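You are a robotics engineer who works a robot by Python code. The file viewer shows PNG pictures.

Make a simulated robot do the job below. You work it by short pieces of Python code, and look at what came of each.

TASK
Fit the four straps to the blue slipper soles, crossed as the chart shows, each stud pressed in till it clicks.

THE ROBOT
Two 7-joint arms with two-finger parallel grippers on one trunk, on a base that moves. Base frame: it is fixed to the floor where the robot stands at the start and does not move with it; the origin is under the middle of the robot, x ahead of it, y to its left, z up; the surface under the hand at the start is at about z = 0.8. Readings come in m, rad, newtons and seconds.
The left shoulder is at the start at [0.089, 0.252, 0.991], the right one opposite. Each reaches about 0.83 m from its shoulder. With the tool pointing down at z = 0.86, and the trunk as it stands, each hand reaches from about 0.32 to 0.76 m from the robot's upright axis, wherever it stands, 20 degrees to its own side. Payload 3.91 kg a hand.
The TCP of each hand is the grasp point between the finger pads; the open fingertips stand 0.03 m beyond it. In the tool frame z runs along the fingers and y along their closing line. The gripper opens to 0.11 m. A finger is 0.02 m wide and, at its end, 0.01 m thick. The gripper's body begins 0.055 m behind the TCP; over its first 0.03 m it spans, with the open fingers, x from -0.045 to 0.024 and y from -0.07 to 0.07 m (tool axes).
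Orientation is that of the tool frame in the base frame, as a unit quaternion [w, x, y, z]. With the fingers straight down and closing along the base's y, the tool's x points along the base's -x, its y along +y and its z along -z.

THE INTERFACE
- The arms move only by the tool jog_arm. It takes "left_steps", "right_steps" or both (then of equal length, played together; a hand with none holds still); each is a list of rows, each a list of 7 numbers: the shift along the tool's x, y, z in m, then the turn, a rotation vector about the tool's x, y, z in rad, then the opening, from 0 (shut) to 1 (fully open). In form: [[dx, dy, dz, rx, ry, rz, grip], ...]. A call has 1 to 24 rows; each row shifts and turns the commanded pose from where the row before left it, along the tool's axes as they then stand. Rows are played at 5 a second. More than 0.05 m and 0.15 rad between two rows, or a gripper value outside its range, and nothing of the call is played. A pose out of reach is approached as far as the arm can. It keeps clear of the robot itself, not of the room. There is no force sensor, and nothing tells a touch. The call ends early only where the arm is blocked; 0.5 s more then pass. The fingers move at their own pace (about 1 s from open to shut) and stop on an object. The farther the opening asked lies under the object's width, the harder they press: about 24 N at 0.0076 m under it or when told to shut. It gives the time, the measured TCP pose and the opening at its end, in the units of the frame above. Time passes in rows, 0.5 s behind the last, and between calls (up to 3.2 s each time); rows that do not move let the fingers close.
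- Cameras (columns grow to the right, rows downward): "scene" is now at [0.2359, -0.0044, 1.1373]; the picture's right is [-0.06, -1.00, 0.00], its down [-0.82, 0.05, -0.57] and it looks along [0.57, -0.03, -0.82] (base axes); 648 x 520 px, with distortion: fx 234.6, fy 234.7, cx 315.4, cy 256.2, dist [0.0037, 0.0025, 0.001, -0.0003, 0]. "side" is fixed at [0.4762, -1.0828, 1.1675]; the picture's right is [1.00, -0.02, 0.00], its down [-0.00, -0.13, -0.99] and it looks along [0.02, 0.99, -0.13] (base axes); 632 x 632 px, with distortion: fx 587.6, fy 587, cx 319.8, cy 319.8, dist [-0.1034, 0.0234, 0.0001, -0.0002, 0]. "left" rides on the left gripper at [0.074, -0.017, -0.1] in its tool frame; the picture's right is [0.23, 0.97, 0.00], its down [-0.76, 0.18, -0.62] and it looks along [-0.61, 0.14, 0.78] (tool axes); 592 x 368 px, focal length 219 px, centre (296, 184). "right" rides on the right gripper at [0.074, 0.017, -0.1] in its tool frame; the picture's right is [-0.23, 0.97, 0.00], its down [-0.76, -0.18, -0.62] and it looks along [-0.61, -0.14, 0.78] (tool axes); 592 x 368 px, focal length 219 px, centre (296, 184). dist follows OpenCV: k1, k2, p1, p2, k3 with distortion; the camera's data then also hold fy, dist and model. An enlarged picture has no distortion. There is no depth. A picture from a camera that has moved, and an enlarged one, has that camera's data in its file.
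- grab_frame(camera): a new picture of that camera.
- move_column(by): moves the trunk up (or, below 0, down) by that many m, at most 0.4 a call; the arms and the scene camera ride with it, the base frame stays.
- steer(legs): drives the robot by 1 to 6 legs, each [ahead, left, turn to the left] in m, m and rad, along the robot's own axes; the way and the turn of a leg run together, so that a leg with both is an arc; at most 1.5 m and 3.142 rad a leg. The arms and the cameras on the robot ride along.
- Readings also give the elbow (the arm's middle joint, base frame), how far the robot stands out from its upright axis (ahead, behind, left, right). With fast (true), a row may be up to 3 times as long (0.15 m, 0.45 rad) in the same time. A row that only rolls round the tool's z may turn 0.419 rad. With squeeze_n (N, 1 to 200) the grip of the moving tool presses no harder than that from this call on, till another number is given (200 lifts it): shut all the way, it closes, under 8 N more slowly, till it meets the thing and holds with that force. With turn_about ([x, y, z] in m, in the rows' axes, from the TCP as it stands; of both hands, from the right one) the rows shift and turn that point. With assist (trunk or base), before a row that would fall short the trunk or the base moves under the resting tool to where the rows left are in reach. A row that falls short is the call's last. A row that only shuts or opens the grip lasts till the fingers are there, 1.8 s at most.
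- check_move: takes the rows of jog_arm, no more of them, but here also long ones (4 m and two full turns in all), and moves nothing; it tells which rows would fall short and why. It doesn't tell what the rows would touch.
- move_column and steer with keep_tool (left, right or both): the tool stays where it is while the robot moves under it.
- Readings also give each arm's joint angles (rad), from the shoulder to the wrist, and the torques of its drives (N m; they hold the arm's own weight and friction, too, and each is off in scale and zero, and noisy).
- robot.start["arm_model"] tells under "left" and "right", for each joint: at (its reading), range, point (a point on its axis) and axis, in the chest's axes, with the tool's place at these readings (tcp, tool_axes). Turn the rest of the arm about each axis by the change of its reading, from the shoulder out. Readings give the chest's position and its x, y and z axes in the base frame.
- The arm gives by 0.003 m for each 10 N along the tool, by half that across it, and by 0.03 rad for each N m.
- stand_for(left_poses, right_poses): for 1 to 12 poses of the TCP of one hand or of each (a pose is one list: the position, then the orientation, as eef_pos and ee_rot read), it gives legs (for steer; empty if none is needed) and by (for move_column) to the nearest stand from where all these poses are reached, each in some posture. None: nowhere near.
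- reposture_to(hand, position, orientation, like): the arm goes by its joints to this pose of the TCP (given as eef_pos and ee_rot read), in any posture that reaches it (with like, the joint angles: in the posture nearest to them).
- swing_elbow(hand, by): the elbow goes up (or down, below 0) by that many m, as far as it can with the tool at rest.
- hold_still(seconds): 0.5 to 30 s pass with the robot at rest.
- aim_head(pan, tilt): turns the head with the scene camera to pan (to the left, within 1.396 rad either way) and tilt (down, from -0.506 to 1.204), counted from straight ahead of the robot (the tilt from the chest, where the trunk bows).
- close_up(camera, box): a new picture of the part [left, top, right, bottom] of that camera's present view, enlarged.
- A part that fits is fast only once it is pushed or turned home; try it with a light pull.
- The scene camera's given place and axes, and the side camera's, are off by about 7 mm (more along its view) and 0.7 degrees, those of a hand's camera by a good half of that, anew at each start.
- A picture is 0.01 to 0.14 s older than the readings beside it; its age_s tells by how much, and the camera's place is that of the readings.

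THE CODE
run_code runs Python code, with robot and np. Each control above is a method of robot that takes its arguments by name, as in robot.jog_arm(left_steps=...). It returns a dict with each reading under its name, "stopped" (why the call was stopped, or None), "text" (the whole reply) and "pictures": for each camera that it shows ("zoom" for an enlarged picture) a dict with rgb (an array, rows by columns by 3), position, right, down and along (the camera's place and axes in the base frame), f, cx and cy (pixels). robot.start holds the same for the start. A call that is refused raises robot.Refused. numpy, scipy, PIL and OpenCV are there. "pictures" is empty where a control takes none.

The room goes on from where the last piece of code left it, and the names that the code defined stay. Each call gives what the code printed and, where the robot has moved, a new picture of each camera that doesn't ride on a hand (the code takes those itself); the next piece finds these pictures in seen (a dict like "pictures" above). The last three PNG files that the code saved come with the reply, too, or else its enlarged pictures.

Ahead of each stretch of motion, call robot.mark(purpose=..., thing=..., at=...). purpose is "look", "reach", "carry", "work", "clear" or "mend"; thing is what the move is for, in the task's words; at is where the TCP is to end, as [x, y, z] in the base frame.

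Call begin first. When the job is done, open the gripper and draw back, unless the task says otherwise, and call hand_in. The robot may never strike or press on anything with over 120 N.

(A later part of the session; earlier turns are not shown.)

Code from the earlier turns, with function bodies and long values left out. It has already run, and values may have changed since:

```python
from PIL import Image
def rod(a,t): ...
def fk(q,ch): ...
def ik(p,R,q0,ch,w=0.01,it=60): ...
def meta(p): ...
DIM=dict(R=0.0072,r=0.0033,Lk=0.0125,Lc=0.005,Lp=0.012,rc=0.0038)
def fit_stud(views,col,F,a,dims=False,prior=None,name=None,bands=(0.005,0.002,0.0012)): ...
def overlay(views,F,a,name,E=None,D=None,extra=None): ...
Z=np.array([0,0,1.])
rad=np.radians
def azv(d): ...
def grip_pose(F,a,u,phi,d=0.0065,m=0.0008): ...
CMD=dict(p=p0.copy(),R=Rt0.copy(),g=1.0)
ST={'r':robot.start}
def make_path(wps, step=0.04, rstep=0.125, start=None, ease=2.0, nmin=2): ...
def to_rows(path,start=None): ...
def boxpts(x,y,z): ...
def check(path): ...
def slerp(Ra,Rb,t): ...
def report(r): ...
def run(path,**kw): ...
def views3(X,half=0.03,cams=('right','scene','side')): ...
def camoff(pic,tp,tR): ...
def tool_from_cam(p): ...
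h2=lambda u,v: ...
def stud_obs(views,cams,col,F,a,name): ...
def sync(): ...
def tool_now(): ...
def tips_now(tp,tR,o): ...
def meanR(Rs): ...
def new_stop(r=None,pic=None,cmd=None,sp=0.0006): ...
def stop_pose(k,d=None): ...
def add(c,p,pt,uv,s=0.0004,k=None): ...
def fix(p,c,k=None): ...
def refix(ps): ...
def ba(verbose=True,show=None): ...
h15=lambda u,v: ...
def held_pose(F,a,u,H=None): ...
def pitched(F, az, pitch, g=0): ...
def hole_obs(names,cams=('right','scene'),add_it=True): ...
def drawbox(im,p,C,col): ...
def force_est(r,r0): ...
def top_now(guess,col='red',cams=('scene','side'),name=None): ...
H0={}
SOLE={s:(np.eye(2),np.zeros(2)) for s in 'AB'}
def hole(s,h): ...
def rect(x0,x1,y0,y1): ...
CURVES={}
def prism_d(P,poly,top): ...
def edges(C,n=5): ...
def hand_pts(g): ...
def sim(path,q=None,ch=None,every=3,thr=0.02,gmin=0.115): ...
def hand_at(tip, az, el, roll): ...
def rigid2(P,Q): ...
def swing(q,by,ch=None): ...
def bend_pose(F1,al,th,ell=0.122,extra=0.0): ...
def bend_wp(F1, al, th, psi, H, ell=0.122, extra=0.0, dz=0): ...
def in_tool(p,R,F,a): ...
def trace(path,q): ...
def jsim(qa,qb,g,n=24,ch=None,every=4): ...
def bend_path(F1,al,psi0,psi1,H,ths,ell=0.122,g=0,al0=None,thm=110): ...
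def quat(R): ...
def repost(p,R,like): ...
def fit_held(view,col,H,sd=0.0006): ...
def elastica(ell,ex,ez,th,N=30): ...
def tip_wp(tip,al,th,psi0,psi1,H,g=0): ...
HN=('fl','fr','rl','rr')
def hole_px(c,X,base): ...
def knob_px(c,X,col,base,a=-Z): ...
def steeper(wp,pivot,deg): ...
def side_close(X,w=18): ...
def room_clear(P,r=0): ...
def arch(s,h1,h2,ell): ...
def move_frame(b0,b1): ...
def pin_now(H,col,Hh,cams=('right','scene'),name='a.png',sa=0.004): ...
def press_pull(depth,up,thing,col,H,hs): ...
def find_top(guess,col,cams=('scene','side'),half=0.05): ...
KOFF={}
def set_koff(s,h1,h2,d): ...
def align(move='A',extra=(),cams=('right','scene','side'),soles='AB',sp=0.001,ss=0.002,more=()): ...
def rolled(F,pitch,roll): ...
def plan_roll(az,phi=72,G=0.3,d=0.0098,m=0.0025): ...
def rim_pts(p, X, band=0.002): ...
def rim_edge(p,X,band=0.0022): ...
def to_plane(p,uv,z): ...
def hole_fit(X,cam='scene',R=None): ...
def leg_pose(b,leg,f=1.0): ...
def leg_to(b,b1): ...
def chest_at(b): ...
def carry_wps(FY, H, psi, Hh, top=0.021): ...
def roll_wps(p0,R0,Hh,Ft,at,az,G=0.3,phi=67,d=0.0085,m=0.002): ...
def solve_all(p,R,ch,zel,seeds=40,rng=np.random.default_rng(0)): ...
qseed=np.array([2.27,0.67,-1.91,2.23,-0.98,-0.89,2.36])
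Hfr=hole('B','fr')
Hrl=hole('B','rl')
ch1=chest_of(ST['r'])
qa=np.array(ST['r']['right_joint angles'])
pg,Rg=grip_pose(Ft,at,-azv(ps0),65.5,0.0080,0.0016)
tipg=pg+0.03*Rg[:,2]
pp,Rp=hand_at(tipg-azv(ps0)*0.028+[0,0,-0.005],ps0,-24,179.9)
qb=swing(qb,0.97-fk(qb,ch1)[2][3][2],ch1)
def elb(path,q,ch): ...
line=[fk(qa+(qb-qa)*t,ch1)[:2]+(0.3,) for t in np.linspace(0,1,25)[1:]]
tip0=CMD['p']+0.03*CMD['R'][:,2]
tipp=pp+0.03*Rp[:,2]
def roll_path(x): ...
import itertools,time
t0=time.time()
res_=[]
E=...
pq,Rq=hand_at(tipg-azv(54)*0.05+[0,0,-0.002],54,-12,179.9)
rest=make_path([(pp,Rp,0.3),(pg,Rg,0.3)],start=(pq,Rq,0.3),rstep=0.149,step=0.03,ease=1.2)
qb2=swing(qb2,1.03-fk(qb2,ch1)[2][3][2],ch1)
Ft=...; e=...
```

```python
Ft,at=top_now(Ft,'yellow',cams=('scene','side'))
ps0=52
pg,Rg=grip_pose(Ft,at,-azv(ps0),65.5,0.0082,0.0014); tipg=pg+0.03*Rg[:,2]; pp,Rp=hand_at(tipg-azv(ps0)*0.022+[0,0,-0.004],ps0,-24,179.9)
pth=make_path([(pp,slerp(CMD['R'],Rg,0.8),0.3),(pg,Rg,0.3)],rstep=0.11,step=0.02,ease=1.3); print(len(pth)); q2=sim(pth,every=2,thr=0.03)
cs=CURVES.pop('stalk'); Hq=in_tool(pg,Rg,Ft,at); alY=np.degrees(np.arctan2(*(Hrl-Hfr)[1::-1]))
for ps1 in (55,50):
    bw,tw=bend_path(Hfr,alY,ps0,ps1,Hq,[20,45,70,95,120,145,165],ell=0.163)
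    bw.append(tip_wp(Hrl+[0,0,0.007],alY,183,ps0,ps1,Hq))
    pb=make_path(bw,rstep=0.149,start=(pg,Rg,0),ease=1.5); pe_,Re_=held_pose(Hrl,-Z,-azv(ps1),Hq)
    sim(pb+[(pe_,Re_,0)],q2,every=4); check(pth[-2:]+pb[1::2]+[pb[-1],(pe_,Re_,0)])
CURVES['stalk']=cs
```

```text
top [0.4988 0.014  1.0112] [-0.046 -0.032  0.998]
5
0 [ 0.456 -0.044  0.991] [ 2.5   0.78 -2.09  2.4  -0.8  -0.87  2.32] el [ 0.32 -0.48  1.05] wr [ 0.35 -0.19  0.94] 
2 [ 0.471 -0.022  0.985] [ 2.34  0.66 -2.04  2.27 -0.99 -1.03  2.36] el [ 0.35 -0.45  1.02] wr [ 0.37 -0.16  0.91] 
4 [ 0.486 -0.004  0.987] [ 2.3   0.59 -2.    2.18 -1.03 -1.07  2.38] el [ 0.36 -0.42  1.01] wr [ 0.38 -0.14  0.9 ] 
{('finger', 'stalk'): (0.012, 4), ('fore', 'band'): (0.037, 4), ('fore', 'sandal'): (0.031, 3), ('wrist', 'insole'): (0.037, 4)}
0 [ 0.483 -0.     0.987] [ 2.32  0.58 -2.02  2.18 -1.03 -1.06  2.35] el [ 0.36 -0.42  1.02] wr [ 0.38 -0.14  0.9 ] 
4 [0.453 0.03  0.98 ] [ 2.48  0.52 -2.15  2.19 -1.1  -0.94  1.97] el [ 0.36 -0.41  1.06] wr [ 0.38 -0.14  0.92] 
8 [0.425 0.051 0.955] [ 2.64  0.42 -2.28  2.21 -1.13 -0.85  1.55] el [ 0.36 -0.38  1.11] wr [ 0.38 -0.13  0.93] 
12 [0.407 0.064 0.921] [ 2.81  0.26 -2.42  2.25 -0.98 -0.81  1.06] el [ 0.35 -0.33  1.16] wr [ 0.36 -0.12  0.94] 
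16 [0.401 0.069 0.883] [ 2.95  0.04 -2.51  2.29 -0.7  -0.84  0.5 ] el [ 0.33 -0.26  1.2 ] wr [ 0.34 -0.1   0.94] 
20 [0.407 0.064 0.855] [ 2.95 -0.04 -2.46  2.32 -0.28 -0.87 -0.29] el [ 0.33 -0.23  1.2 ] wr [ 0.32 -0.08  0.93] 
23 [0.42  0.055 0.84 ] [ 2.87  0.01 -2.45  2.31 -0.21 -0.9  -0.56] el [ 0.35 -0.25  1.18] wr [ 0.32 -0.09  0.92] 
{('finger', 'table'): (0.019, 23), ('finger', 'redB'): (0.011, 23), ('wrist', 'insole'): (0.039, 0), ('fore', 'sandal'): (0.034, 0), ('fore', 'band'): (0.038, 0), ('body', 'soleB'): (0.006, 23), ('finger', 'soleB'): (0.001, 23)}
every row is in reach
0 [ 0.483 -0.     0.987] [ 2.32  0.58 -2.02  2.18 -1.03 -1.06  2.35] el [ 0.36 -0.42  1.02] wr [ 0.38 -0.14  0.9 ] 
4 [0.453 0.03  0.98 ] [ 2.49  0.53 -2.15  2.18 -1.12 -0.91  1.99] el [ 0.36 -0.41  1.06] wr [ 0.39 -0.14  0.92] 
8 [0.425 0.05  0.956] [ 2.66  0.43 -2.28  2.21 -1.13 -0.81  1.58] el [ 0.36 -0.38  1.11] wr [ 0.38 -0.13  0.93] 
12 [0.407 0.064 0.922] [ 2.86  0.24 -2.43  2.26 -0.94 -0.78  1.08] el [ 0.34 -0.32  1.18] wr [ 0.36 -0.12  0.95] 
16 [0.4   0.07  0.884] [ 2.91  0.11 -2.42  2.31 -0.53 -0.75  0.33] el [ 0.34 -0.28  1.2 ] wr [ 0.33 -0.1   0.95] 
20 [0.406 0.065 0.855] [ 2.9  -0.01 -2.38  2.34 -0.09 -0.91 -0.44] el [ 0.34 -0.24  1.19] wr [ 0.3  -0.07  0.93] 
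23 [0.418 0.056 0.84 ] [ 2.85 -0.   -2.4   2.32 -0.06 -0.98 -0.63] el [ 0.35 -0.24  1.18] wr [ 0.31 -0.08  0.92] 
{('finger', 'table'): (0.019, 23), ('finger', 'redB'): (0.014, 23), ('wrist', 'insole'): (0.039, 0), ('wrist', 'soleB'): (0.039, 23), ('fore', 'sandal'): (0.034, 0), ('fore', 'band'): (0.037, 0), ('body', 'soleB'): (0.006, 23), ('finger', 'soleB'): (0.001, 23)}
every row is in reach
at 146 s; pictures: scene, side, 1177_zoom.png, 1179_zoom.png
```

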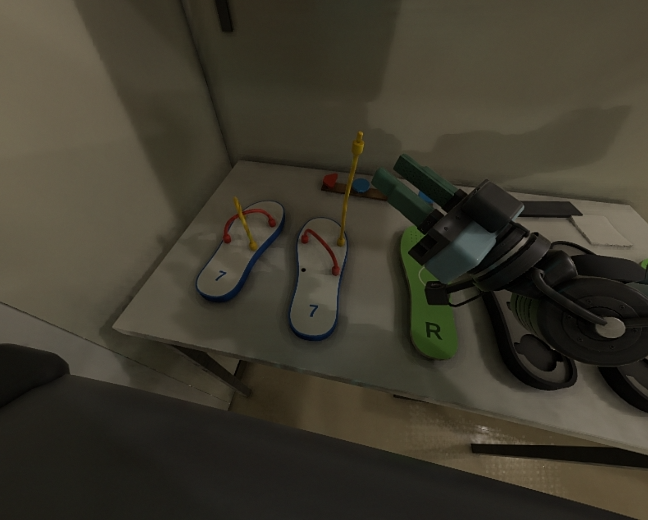

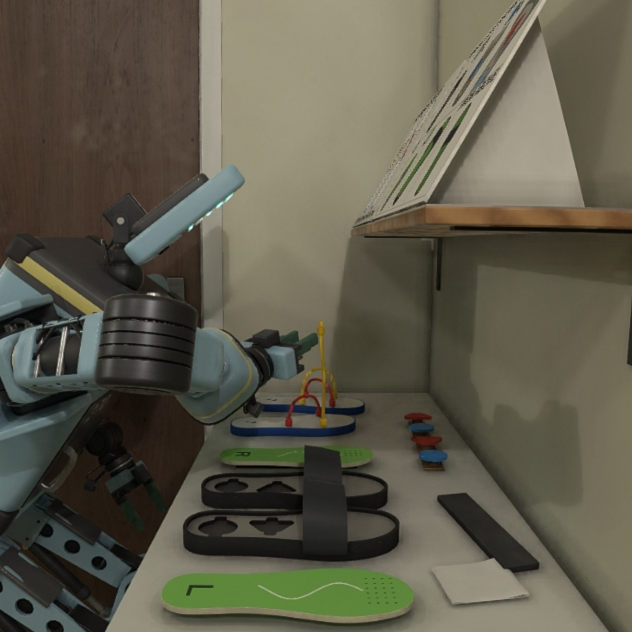

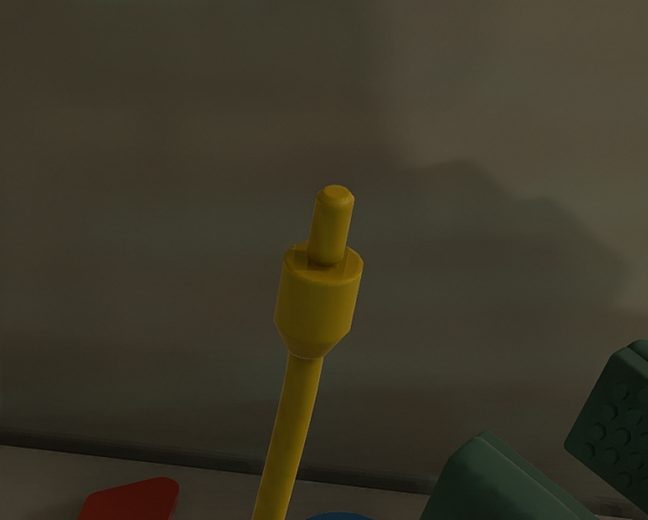

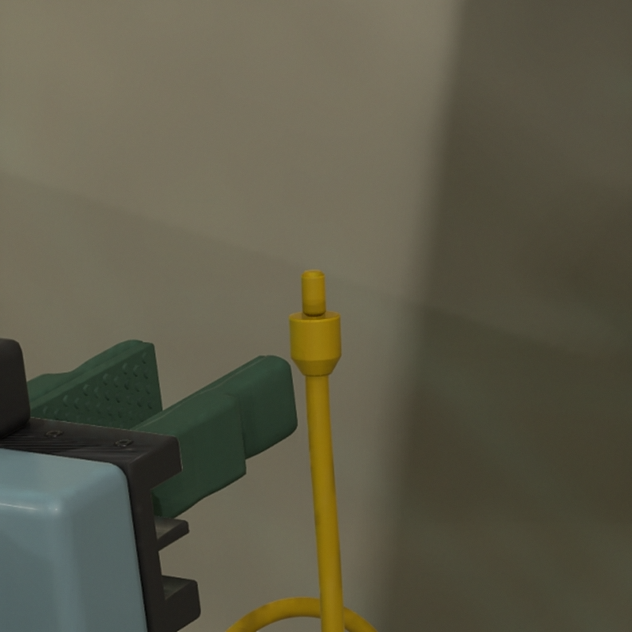

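```python
robot.mark(purpose="reach",thing="yellow strap's free stud",at=[float(x) for x in pg])
r=run(pth)
k=new_stop(); tp,tR=stop_pose(k)
Vt=views3(Ft,0.022,('right','scene','side'))
overlay(Vt,Ft,at,'a.png',extra=tips_now(tp,tR,r['right_opening']))
print('tool-cmd',np.round((tp-CMD['p'])*1000,1),'in tool',np.round(tR.T@(Ft-tp),4),'planned',np.round(Hq['F'],4))
```

```text
t 147.6 stopped None pos [0.4854, -0.0023, 0.988] err mm [-0.2  1.2  0.9] rot err [ 0.002  0.004 -0.   ] open 0.0327
 q [2.318, 0.583, -2.009, 2.185, -1.012, -1.075, 2.381] elbow [0.3631, -0.4237, 1.0128] tau [15.66, -0.16, 7.88, 0.05, -0.38, -0.62, -0.09] chest [0.0547, -0.0111, 1.0049]
tool-cmd [-0.1  1.   1.3] in tool [-0.0104 -0.0006  0.0294] planned [-0.0112 -0.      0.0307]
at 148 s; pictures: scene, side, a.png
```

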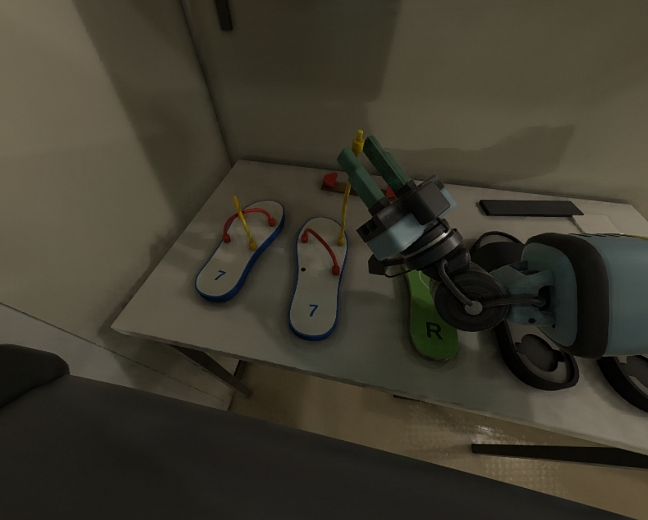

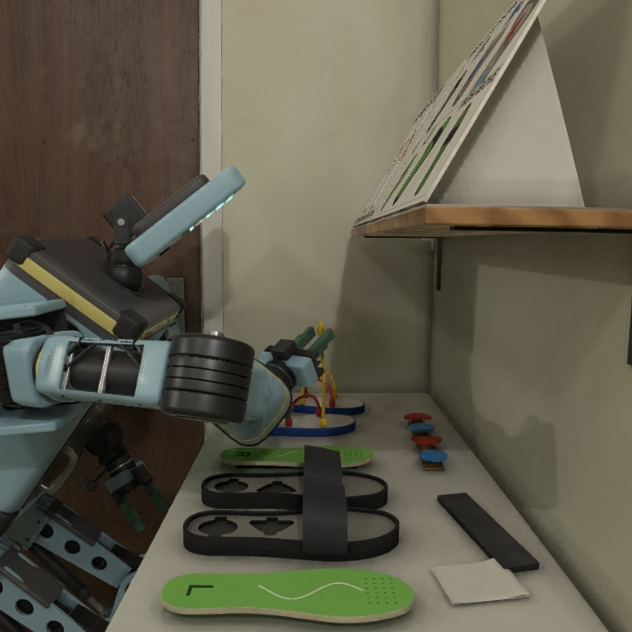

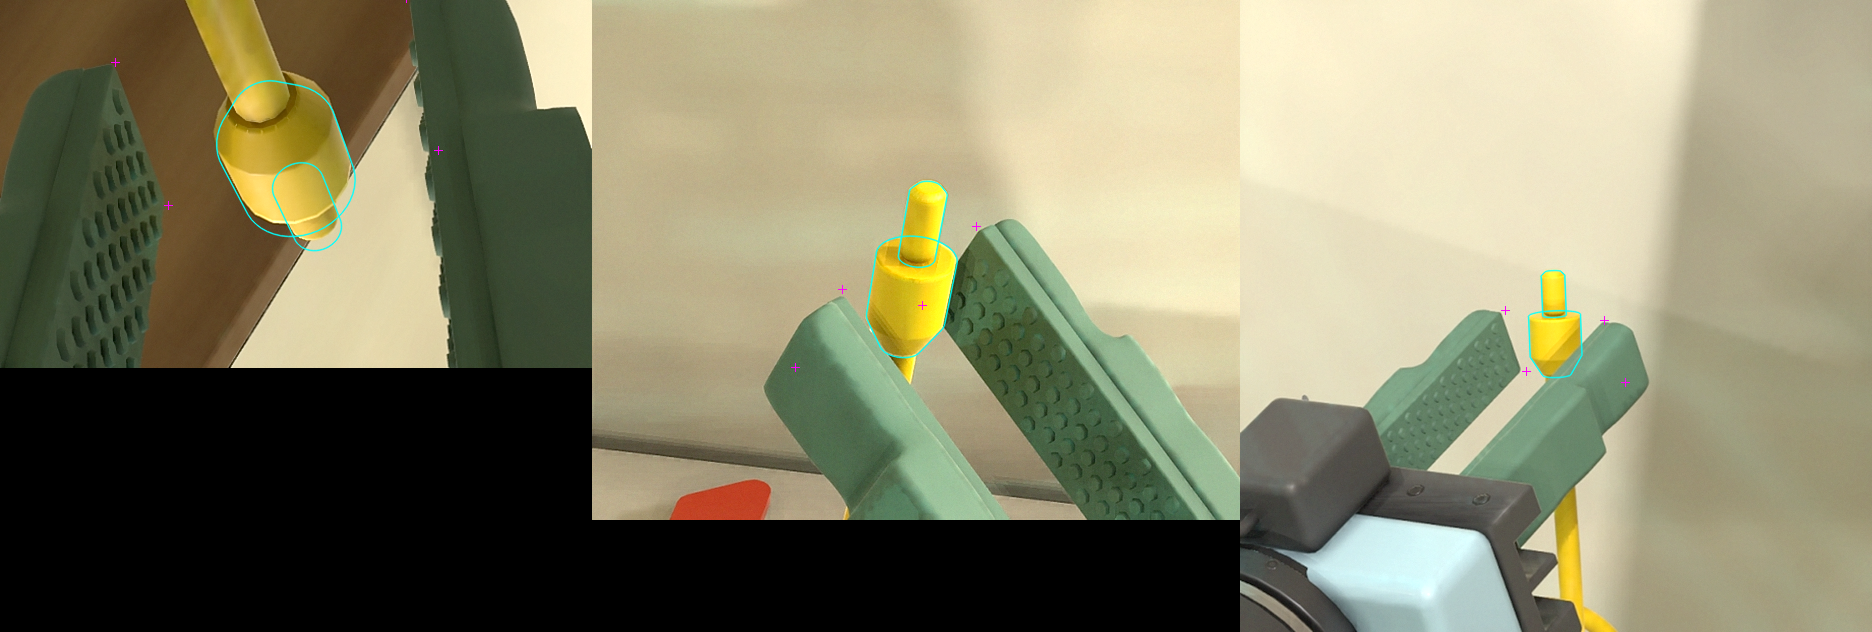

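```python
pg2=pg+[0,0,-0.0009]
r=run([(pg2,Rg,0.28),(pg2,Rg,0)])
k=new_stop(); tp,tR=stop_pose(k)
Vt=views3(Ft,0.022,('right','scene','side'))
F,a=fit_stud(Vt[1:],'yellow',Ft,at,prior=lambda FF,aa:np.r_[(aa-at)/0.0002],bands=(0.003,0.0012))
H2=in_tool(tp,tR,F,a); print(np.round(F,4),np.round(a,3),{k_:np.round(v,4) for k_,v in H2.items()})
overlay(Vt,F,a,'a.png',extra=tips_now(tp,tR,r['right_opening']))
```

```text
t 148.3 stopped None pos [0.4852, -0.0029, 0.9868] err mm [-0.4  0.6  0.6] rot err [ 0.001  0.004 -0.002] open 0.0124
 q [2.313, 0.583, -2.009, 2.182, -1.018, -1.075, 2.382] elbow [0.3622, -0.4228, 1.0108] tau [15.38, -0.93, 7.89, 0.23, -0.47, -0.72, -0.12] chest [0.0546, -0.011, 1.0049]
[0.4983 0.0144 1.0112] [-0.046 -0.032  0.998] {'F': array([-0.0113, -0.    ,  0.0305]), 'a': array([-0.9103,  0.0035,  0.4139])}
at 148 s; pictures: scene, side, a.png
```

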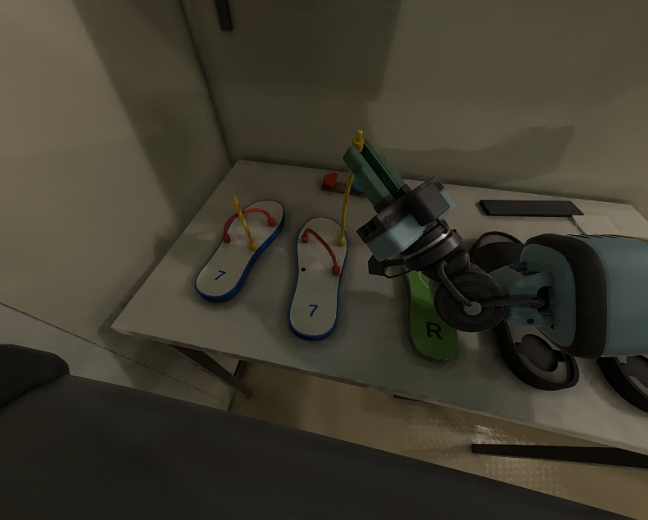

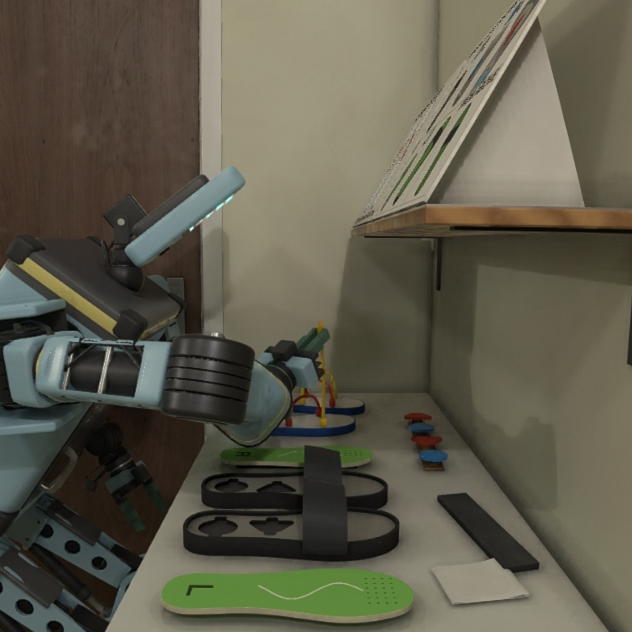

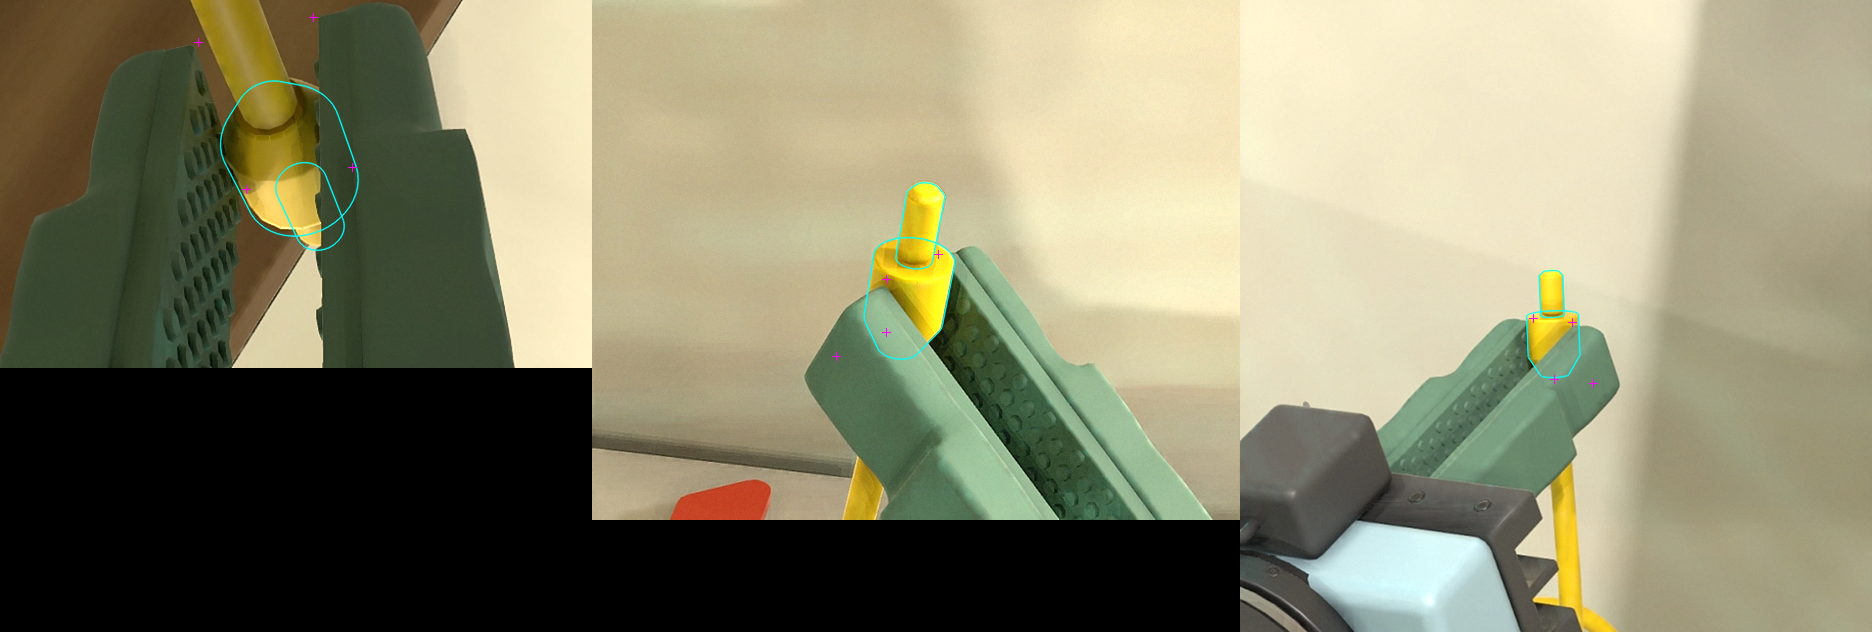

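```python
H2={'F':np.array([-0.0113,0,0.0312]),'a':np.array([-0.9103,0,0.4139])}; H2['a']/=np.linalg.norm(H2['a'])
CURVES.pop('stalk',None); ps1=53
bw,tw=bend_path(Hfr,alY,ps0,ps1,H2,[20,45,70,95,120,145,165],ell=0.163)
bw.append(tip_wp(Hrl+[0,0,0.0075],alY,182,ps0,ps1,H2))
pb=make_path(bw,rstep=0.149,ease=1.5); print(len(pb),tw); sim(pb,every=0,thr=0.025)
res_=robot.check_move(right_steps=to_rows(pb))['text']; print(res_)
if res_.startswith('every row'):
    robot.mark(purpose="carry",thing="yellow strap's free stud",at=[float(x) for x in pb[-1][0]])
    r=run(pb)
    KOFF[('B','fr')]=KOFF.get(('A','fl'),np.zeros(3))*0
    k=new_stop(); tp,tR=align('B'); F,a=pin_now(H2,'yellow',hole('B','rl'),cams=('right','scene','side'),sa=0.0003)
```

```text
23 0.9799363836991843
{('finger', 'redB'): (0.014, 22), ('wrist', 'insole'): (0.038, 0), ('fore', 'sandal'): (0.033, 0), ('fore', 'band'): (0.037, 0), ('body', 'soleB'): (0.018, 19), ('finger', 'soleB'): (0.013, 19)}
every row is in reach
t 153.4 stopped None pos [0.4184, 0.0537, 0.8613] err mm [ 0.7 -1.7  1.3] rot err [-0.002  0.002  0.   ] open 0.0124
 q [2.745, 0.201, -2.243, 2.339, 0.047, -0.883, -0.981] elbow [0.3653, -0.3066, 1.1449] tau [13.3, 0.93, 5.54, -2.17, -0.55, -0.75, -0.12] chest [0.0542, -0.0098, 1.0039]
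used (sigmas) [('right', 'Afl', [0.1, -1.1]), ('right', 'Afr', [0.0, 0.2]), ('right', 'Arl', [-0.3, -0.6]), ('right', 'Arr', [0.4, 0.1]), ('right', 'Bfl', [-0.1, 0.2]), ('right', 'Bfr', [-0.1, 0.9]), ('scene', 'Afr', [0.1, -1.4]), ('scene', 'Arl', [-0.3, -2.0]), ('scene', 'Arr', [0.0, -1.6]), ('scene', 'Bfr', [0.1, -0.6]), ('side', 'Afl', [2.6, -1.3]), ('side', 'Afr', [1.6, -0.4]), ('side', 'Arl', [1.2, -1.1]), ('side', 'Arr', [1.8, -0.5]), ('side', 'Bfr', [0.5, -0.7]), ('side', 'Brr', [-0.1, -0.3])] []
stop corr [ 0.1 -0.1  1.   0.9 -0.2 -0.6] sole shift [ 0.5  0.5 -0.5] {'B': ([-2.8, 0.3], -1.3)}
in tool {'F': array([-0.0119, -0.    ,  0.0318]), 'a': array([-9.104e-01, -1.000e-04,  4.138e-01])} a [ 0.026 -0.021 -0.999] tip-hole [-0.1 -2.2  8.5]
at 154 s; pictures: scene, side, a.png
```

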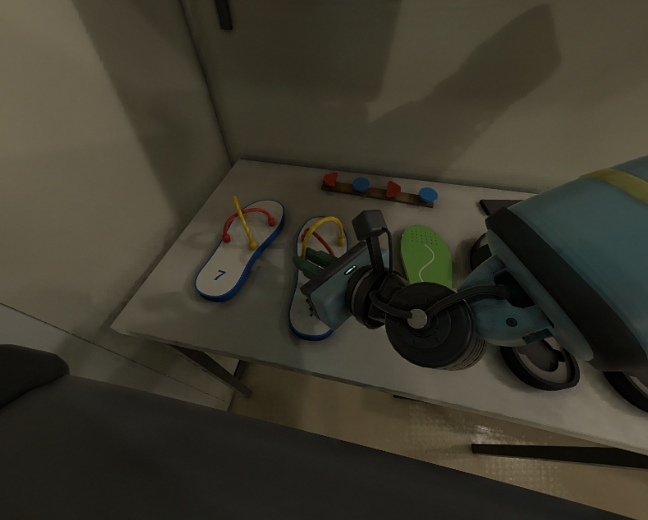

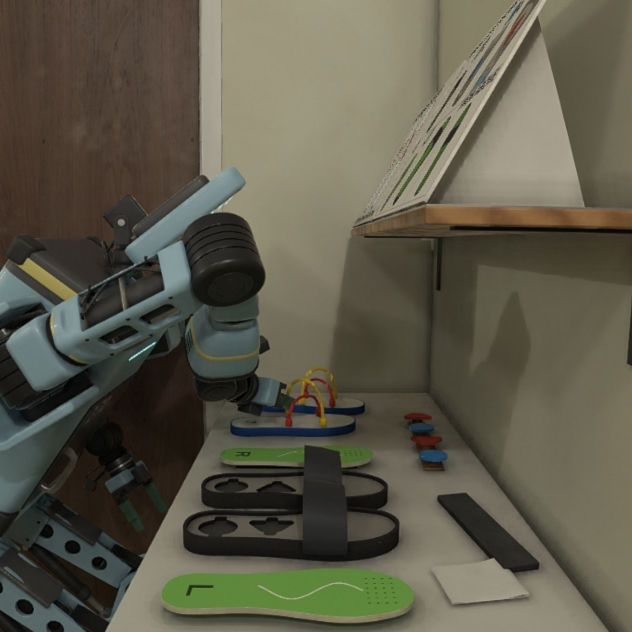

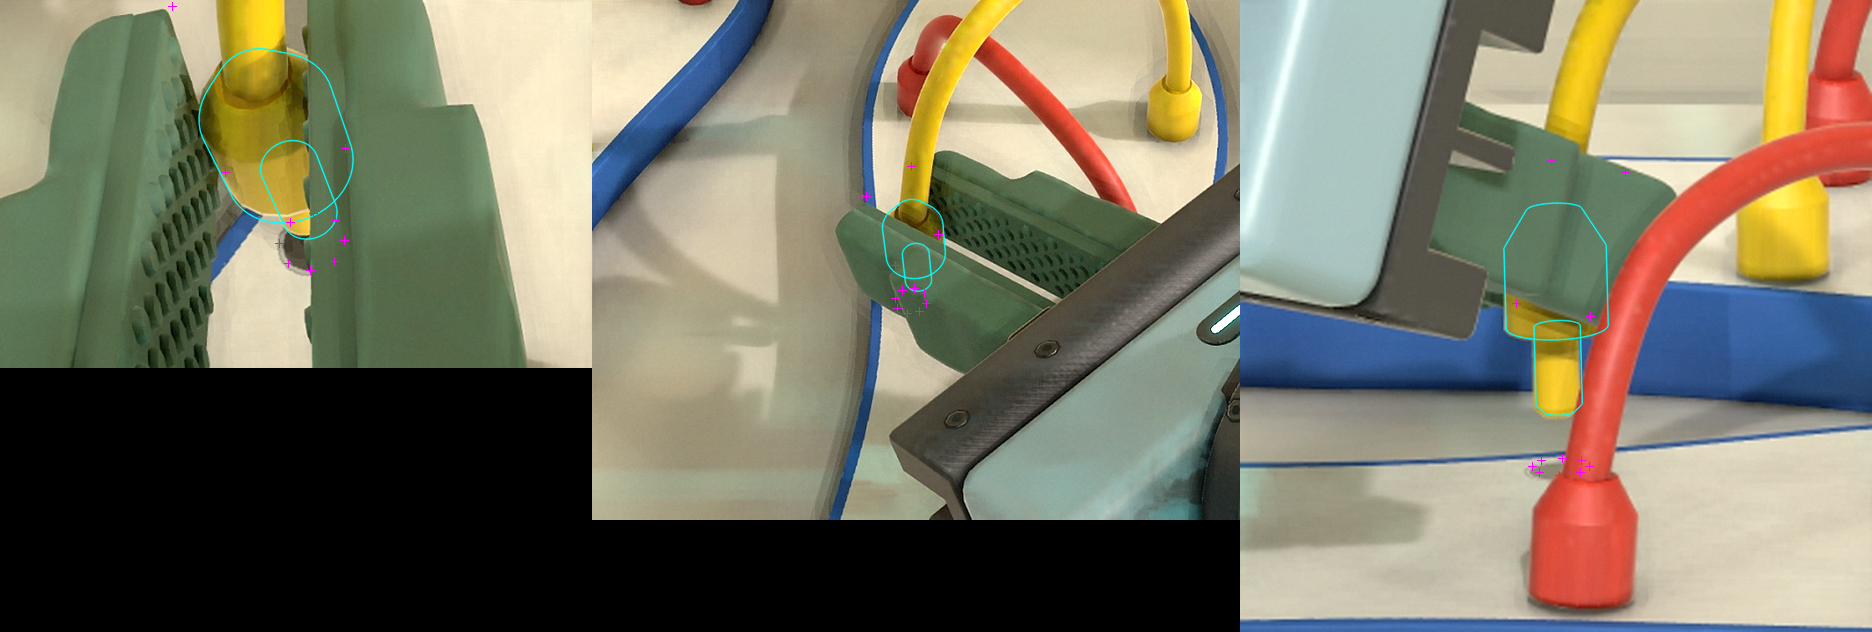

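```python
tipc=CMD['p']+CMD['R']@(H2['F']+H2['a']*DIM['Lp']); t1=tipc+[-0.0004,0.0017,-0.0064]
w1=tip_wp(tipc+(t1-tipc)*[0.8,0.8,0.5],alY,181,ps0,ps1,H2); w2=tip_wp(t1,alY,180.5,ps0,ps1,H2)
robot.mark(purpose="carry",thing="yellow strap's free stud",at=[float(x) for x in w2[0]])
r=run([w1,w2])
SOLE['B']=rigid2(np.array([H0['B'][h][:2] for h in HN]),np.array([(np.mean([H0['B'][x] for x in HN],0)+rod(Z,rad(-0.8))@(H0['B'][h]-np.mean([H0['B'][x] for x in HN],0)))[:2]+[-0.0033,-0.0001] for h in HN]))
k=new_stop(); tp,tR=align('B',ss=0.0002); F,a=pin_now(H2,'yellow',hole('B','rl'),cams=('right','side'),sa=0.0003)
im=Image.open('a.png'); im.resize((im.width*3//2,im.height*3//2),Image.LANCZOS).save('a.png')
```

```text
t 154.5 stopped None pos [0.4174, 0.0567, 0.8546] err mm [-0.6  0.1  1. ] rot err [0.001 0.002 0.004] open 0.0124
 q [2.669, 0.243, -2.196, 2.332, 0.058, -0.885, -1.052] elbow [0.3712, -0.3186, 1.121] tau [14.21, 0.57, 6.12, -1.73, -0.46, -0.55, -0.11] chest [0.0539, -0.0101, 1.0032]
used (sigmas) [('right', 'Afl', [0.5, -0.9]), ('right', 'Afr', [0.3, 0.3]), ('right', 'Arl', [-0.0, -0.6]), ('right', 'Arr', [0.4, -0.1]), ('right', 'Bfl', [-0.8, 0.7]), ('right', 'Bfr', [0.0, 1.2]), ('scene', 'Afr', [-0.1, -1.5]), ('scene', 'Arl', [-0.4, -2.1]), ('scene', 'Arr', [-0.1, -1.7]), ('scene', 'Bfr', [0.2, -0.5]), ('side', 'Afl', [2.6, -1.3]), ('side', 'Afr', [1.6, -0.4]), ('side', 'Arl', [1.3, -1.1]), ('side', 'Arr', [1.8, -0.5]), ('side', 'Bfr', [0.2, -0.6]), ('side', 'Brr', [-0.4, 0.0])] []
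stop corr [-0.  -1.2 -0.3  0.6  0.1 -1.2] sole shift [ 0.1  0.  -0. ] {'B': ([-3.2, -0.1], -0.8)}
in tool {'F': array([-0.0115, -0.    ,  0.031 ]), 'a': array([-9.104e-01, -1.000e-04,  4.138e-01])} a [ 0.005 -0.003 -1.   ] tip-hole [-1.1  0.1  1.8]
at 155 s; pictures: scene, side, a.png
```

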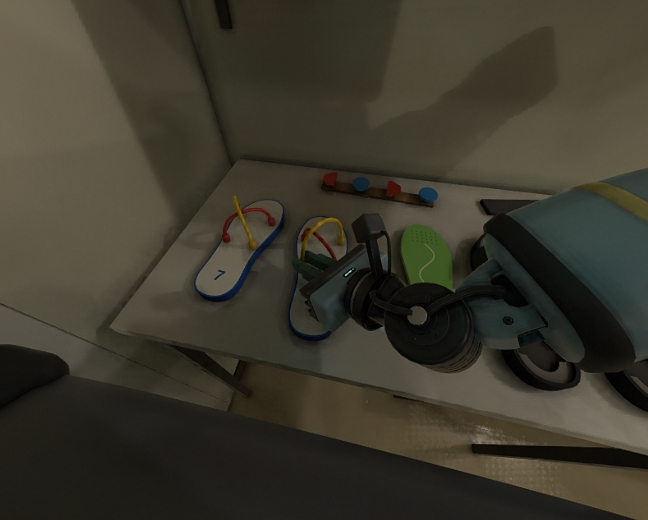

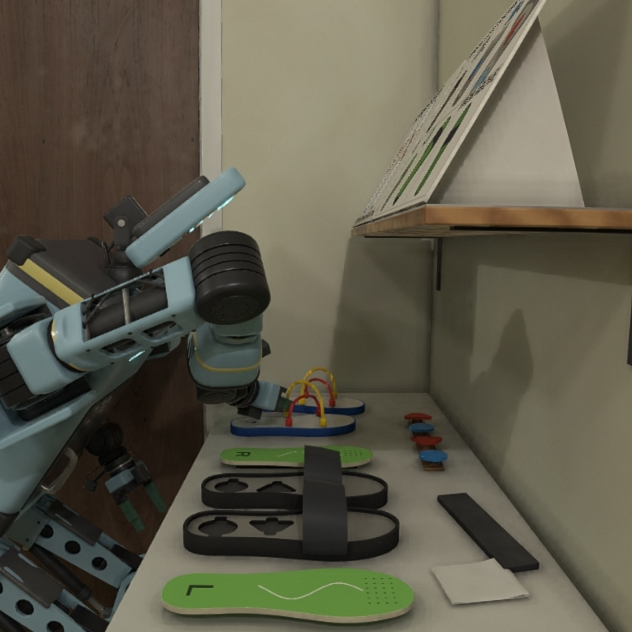

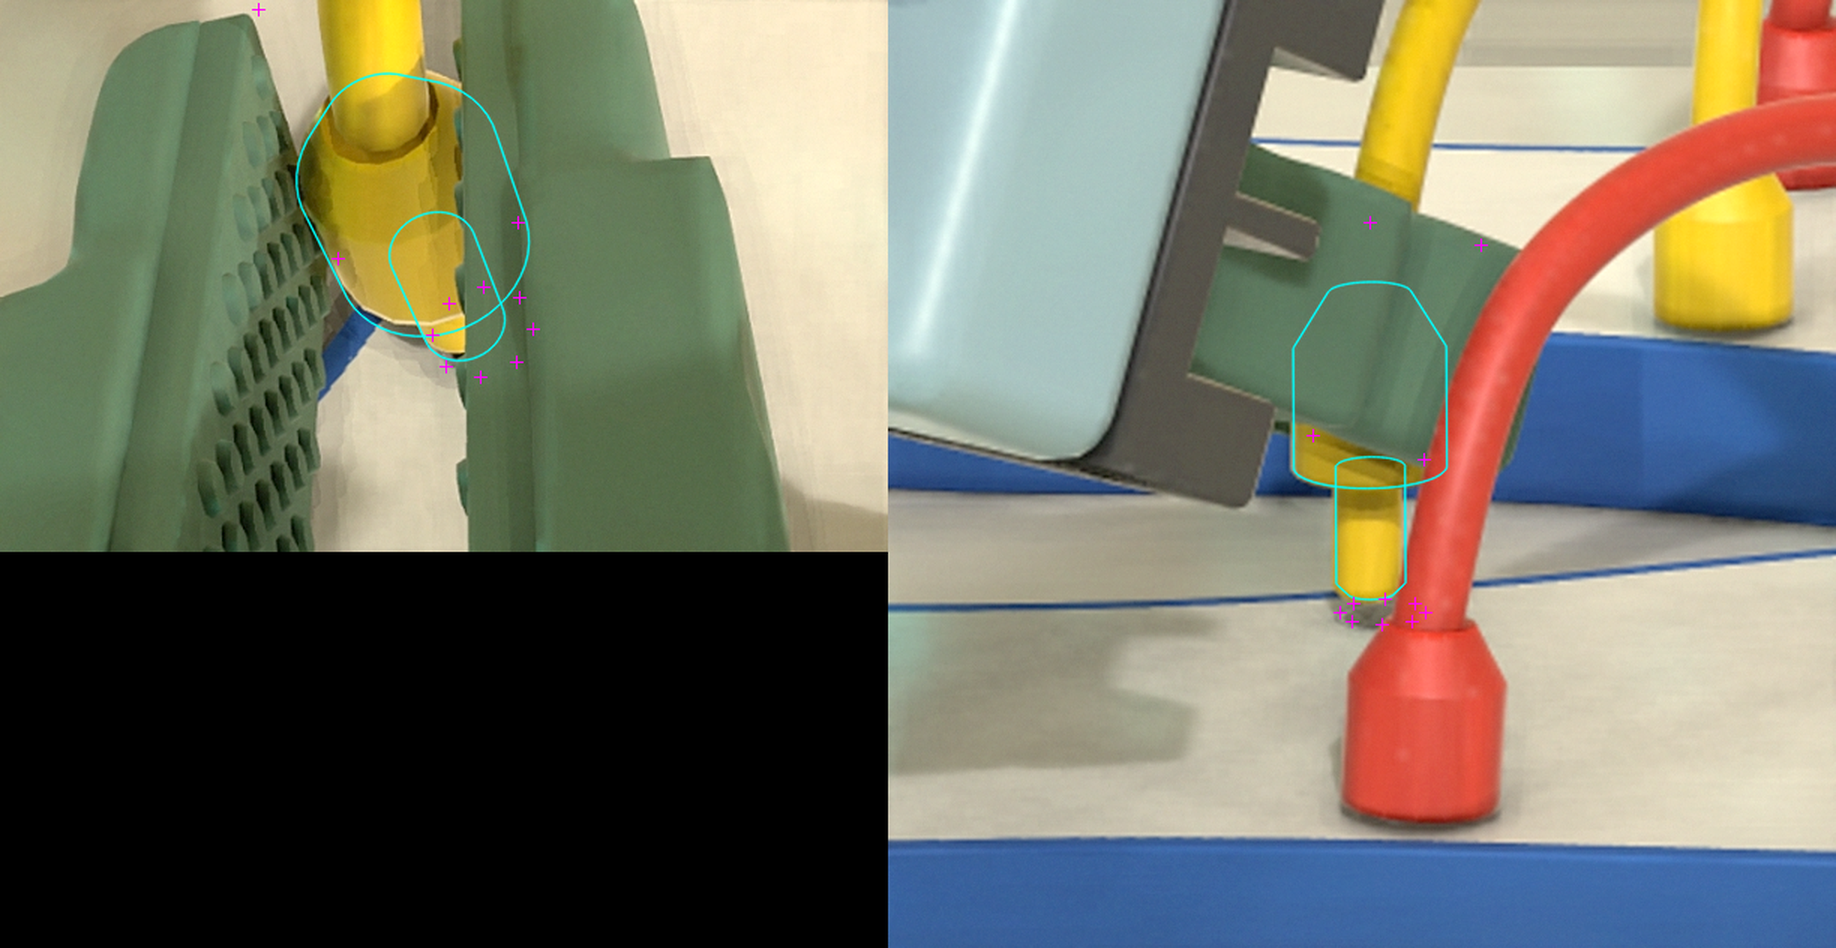

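```python
r_free=ST['r']
tipc=CMD['p']+CMD['R']@(H2['F']+H2['a']*DIM['Lp']); t1=tipc+[0.0009,-0.0001,0]
pth=[steeper(tip_wp(t1+[0,0,dz],alY,180,ps0,ps1,H2),t1+[0,0,dz],s) for dz,s in ((-0.001,0),(-0.004,0.3),(-0.0072,0.6))]
robot.mark(purpose="work",thing="yellow strap's second stud into the sole",at=[float(x) for x in pth[-1][0]])
r=run(pth); print('F',np.round(force_est(r,r_free),1))
k=new_stop(); tp,tR=align('B',ss=0.0005); F,a=pin_now(H2,'yellow',hole('B','rl'),cams=('right','side'),sa=0.0003)
sim([(CMD['p']+[0,0,-0.008],CMD['R'],0)],every=0)
```

```text
t 155.7 stopped None pos [0.4192, 0.0564, 0.8474] err mm [-0.2 -0.2  0.8] rot err [ 0.002 -0.005 -0.002] open 0.0124
 q [2.608, 0.264, -2.168, 2.32, 0.07, -0.89, -1.115] elbow [0.378, -0.3255, 1.1038] tau [13.17, -0.56, 5.81, -0.78, -0.31, 0.05, -0.13] chest [0.0538, -0.0104, 1.0033]
F [ 1.5 -1.4  2.2]
used (sigmas) [('right', 'Afl', [0.3, -1.1]), ('right', 'Afr', [0.2, 0.2]), ('right', 'Arl', [-0.2, -0.5]), ('right', 'Arr', [0.4, 0.0]), ('right', 'Bfl', [-0.4, 0.4]), ('right', 'Bfr', [0.3, 1.0]), ('scene', 'Afr', [-0.2, -1.4]), ('scene', 'Arl', [-0.5, -2.0]), ('scene', 'Arr', [-0.3, -1.6]), ('scene', 'Bfr', [0.5, -0.7]), ('side', 'Afl', [2.5, -1.3]), ('side', 'Afr', [1.6, -0.3]), ('side', 'Arl', [1.2, -1.1]), ('side', 'Arr', [1.8, -0.5]), ('side', 'Bfr', [0.6, -0.6]), ('side', 'Brr', [-0.1, 0.2])] []
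stop corr [ 0.4 -1.3  0.5  0.7 -0.2 -0.9] sole shift [-0.1  0.4 -0.1] {'B': ([-3.3, 0.3], -0.9)}
in tool {'F': array([-0.0114,  0.0001,  0.0315]), 'a': array([-0.9103,  0.    ,  0.4139])} a [-0.002 -0.004 -1.   ] tip-hole [ 0.7  0.2 -4.9]
{('finger', 'table'): (0.017, 0), ('finger', 'soleB'): (-0.001, 0), ('finger', 'redB'): (0.013, 0), ('body', 'soleB'): (0.005, 0), ('wrist', 'soleB'): (0.039, 0)}
at 156 s; pictures: scene, side, a.png
```

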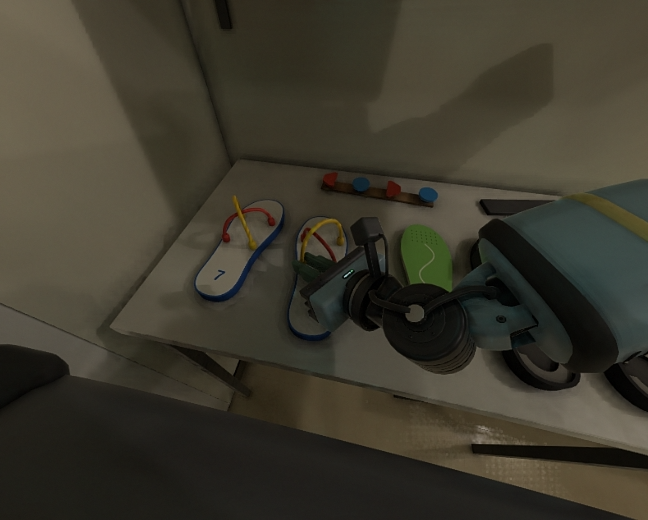

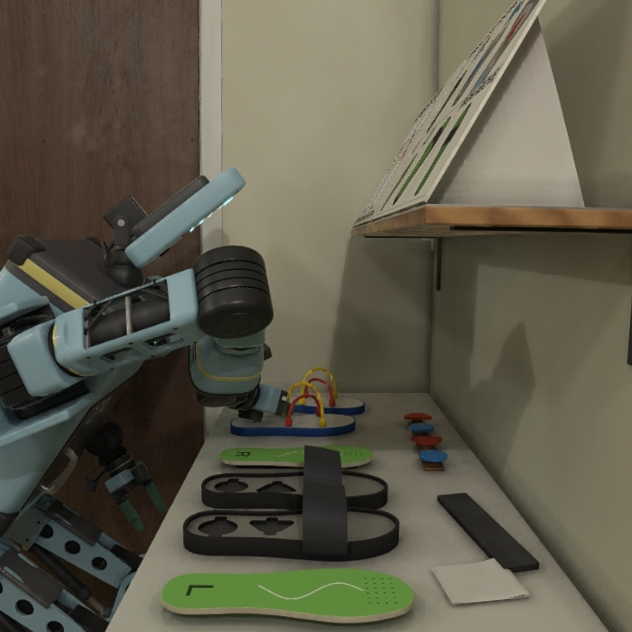

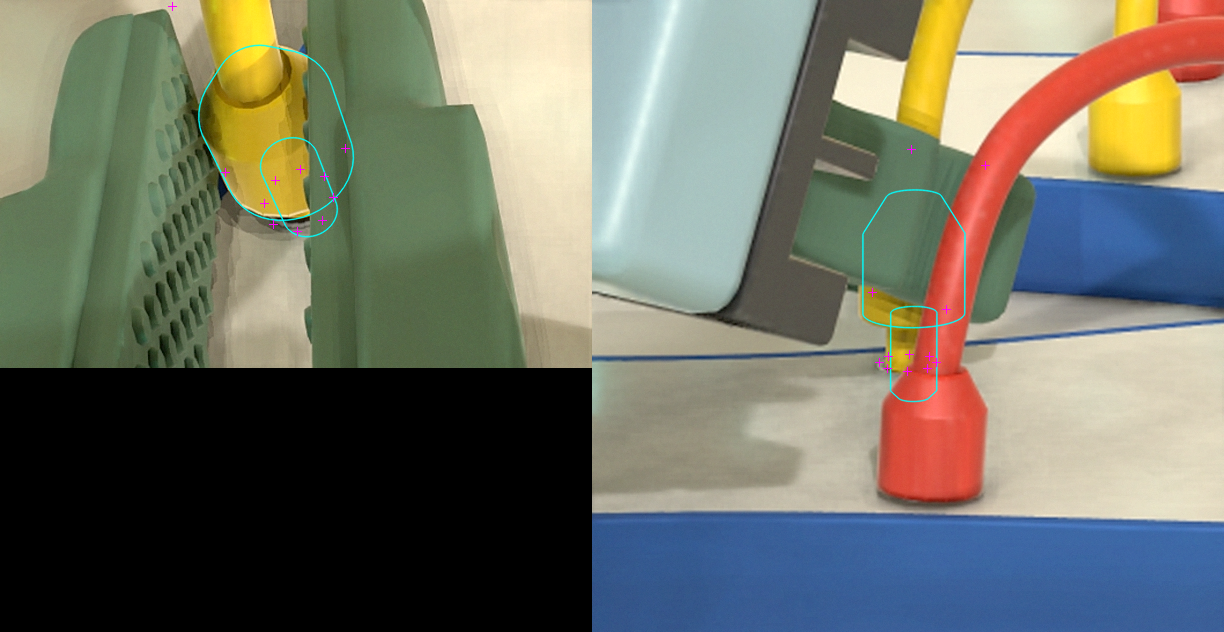

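```python
press_pull(0.0125,0.006,"yellow strap's second stud into the sole",'yellow',H2,('B','rl'))
```

```text
t 156.8 stopped None pos [0.4191, 0.0576, 0.8389] err mm [-0.3  1.   4.8] rot err [ 0.011 -0.017 -0.002] open 0.0124
 q [2.574, 0.264, -2.176, 2.316, 0.028, -0.911, -1.117] elbow [0.3831, -0.3257, 1.0957] tau [8.63, -1.55, 1.74, -0.71, 0.97, 1.05, -0.13] chest [0.0535, -0.0122, 1.0019]
F [-0.4 -4.4 13.8]
F-hole [ 0.3  2.5 -1.1]
overtravel 0.005256862781794935
t 157.8 stopped None pos [0.421, 0.0581, 0.8437] err mm [ 1.6  1.5 -1.7] rot err [-0.     0.001  0.002] open 0.0124
 q [2.599, 0.264, -2.169, 2.314, 0.068, -0.885, -1.119] elbow [0.3816, -0.3276, 1.1007] tau [14.84, 1.28, 6.9, -1.0, -0.91, -0.71, -0.19] chest [0.054, -0.0101, 1.0026]
F [ 2.2  2.5 -3.8]
at 158 s; pictures: scene, side, a.png
```

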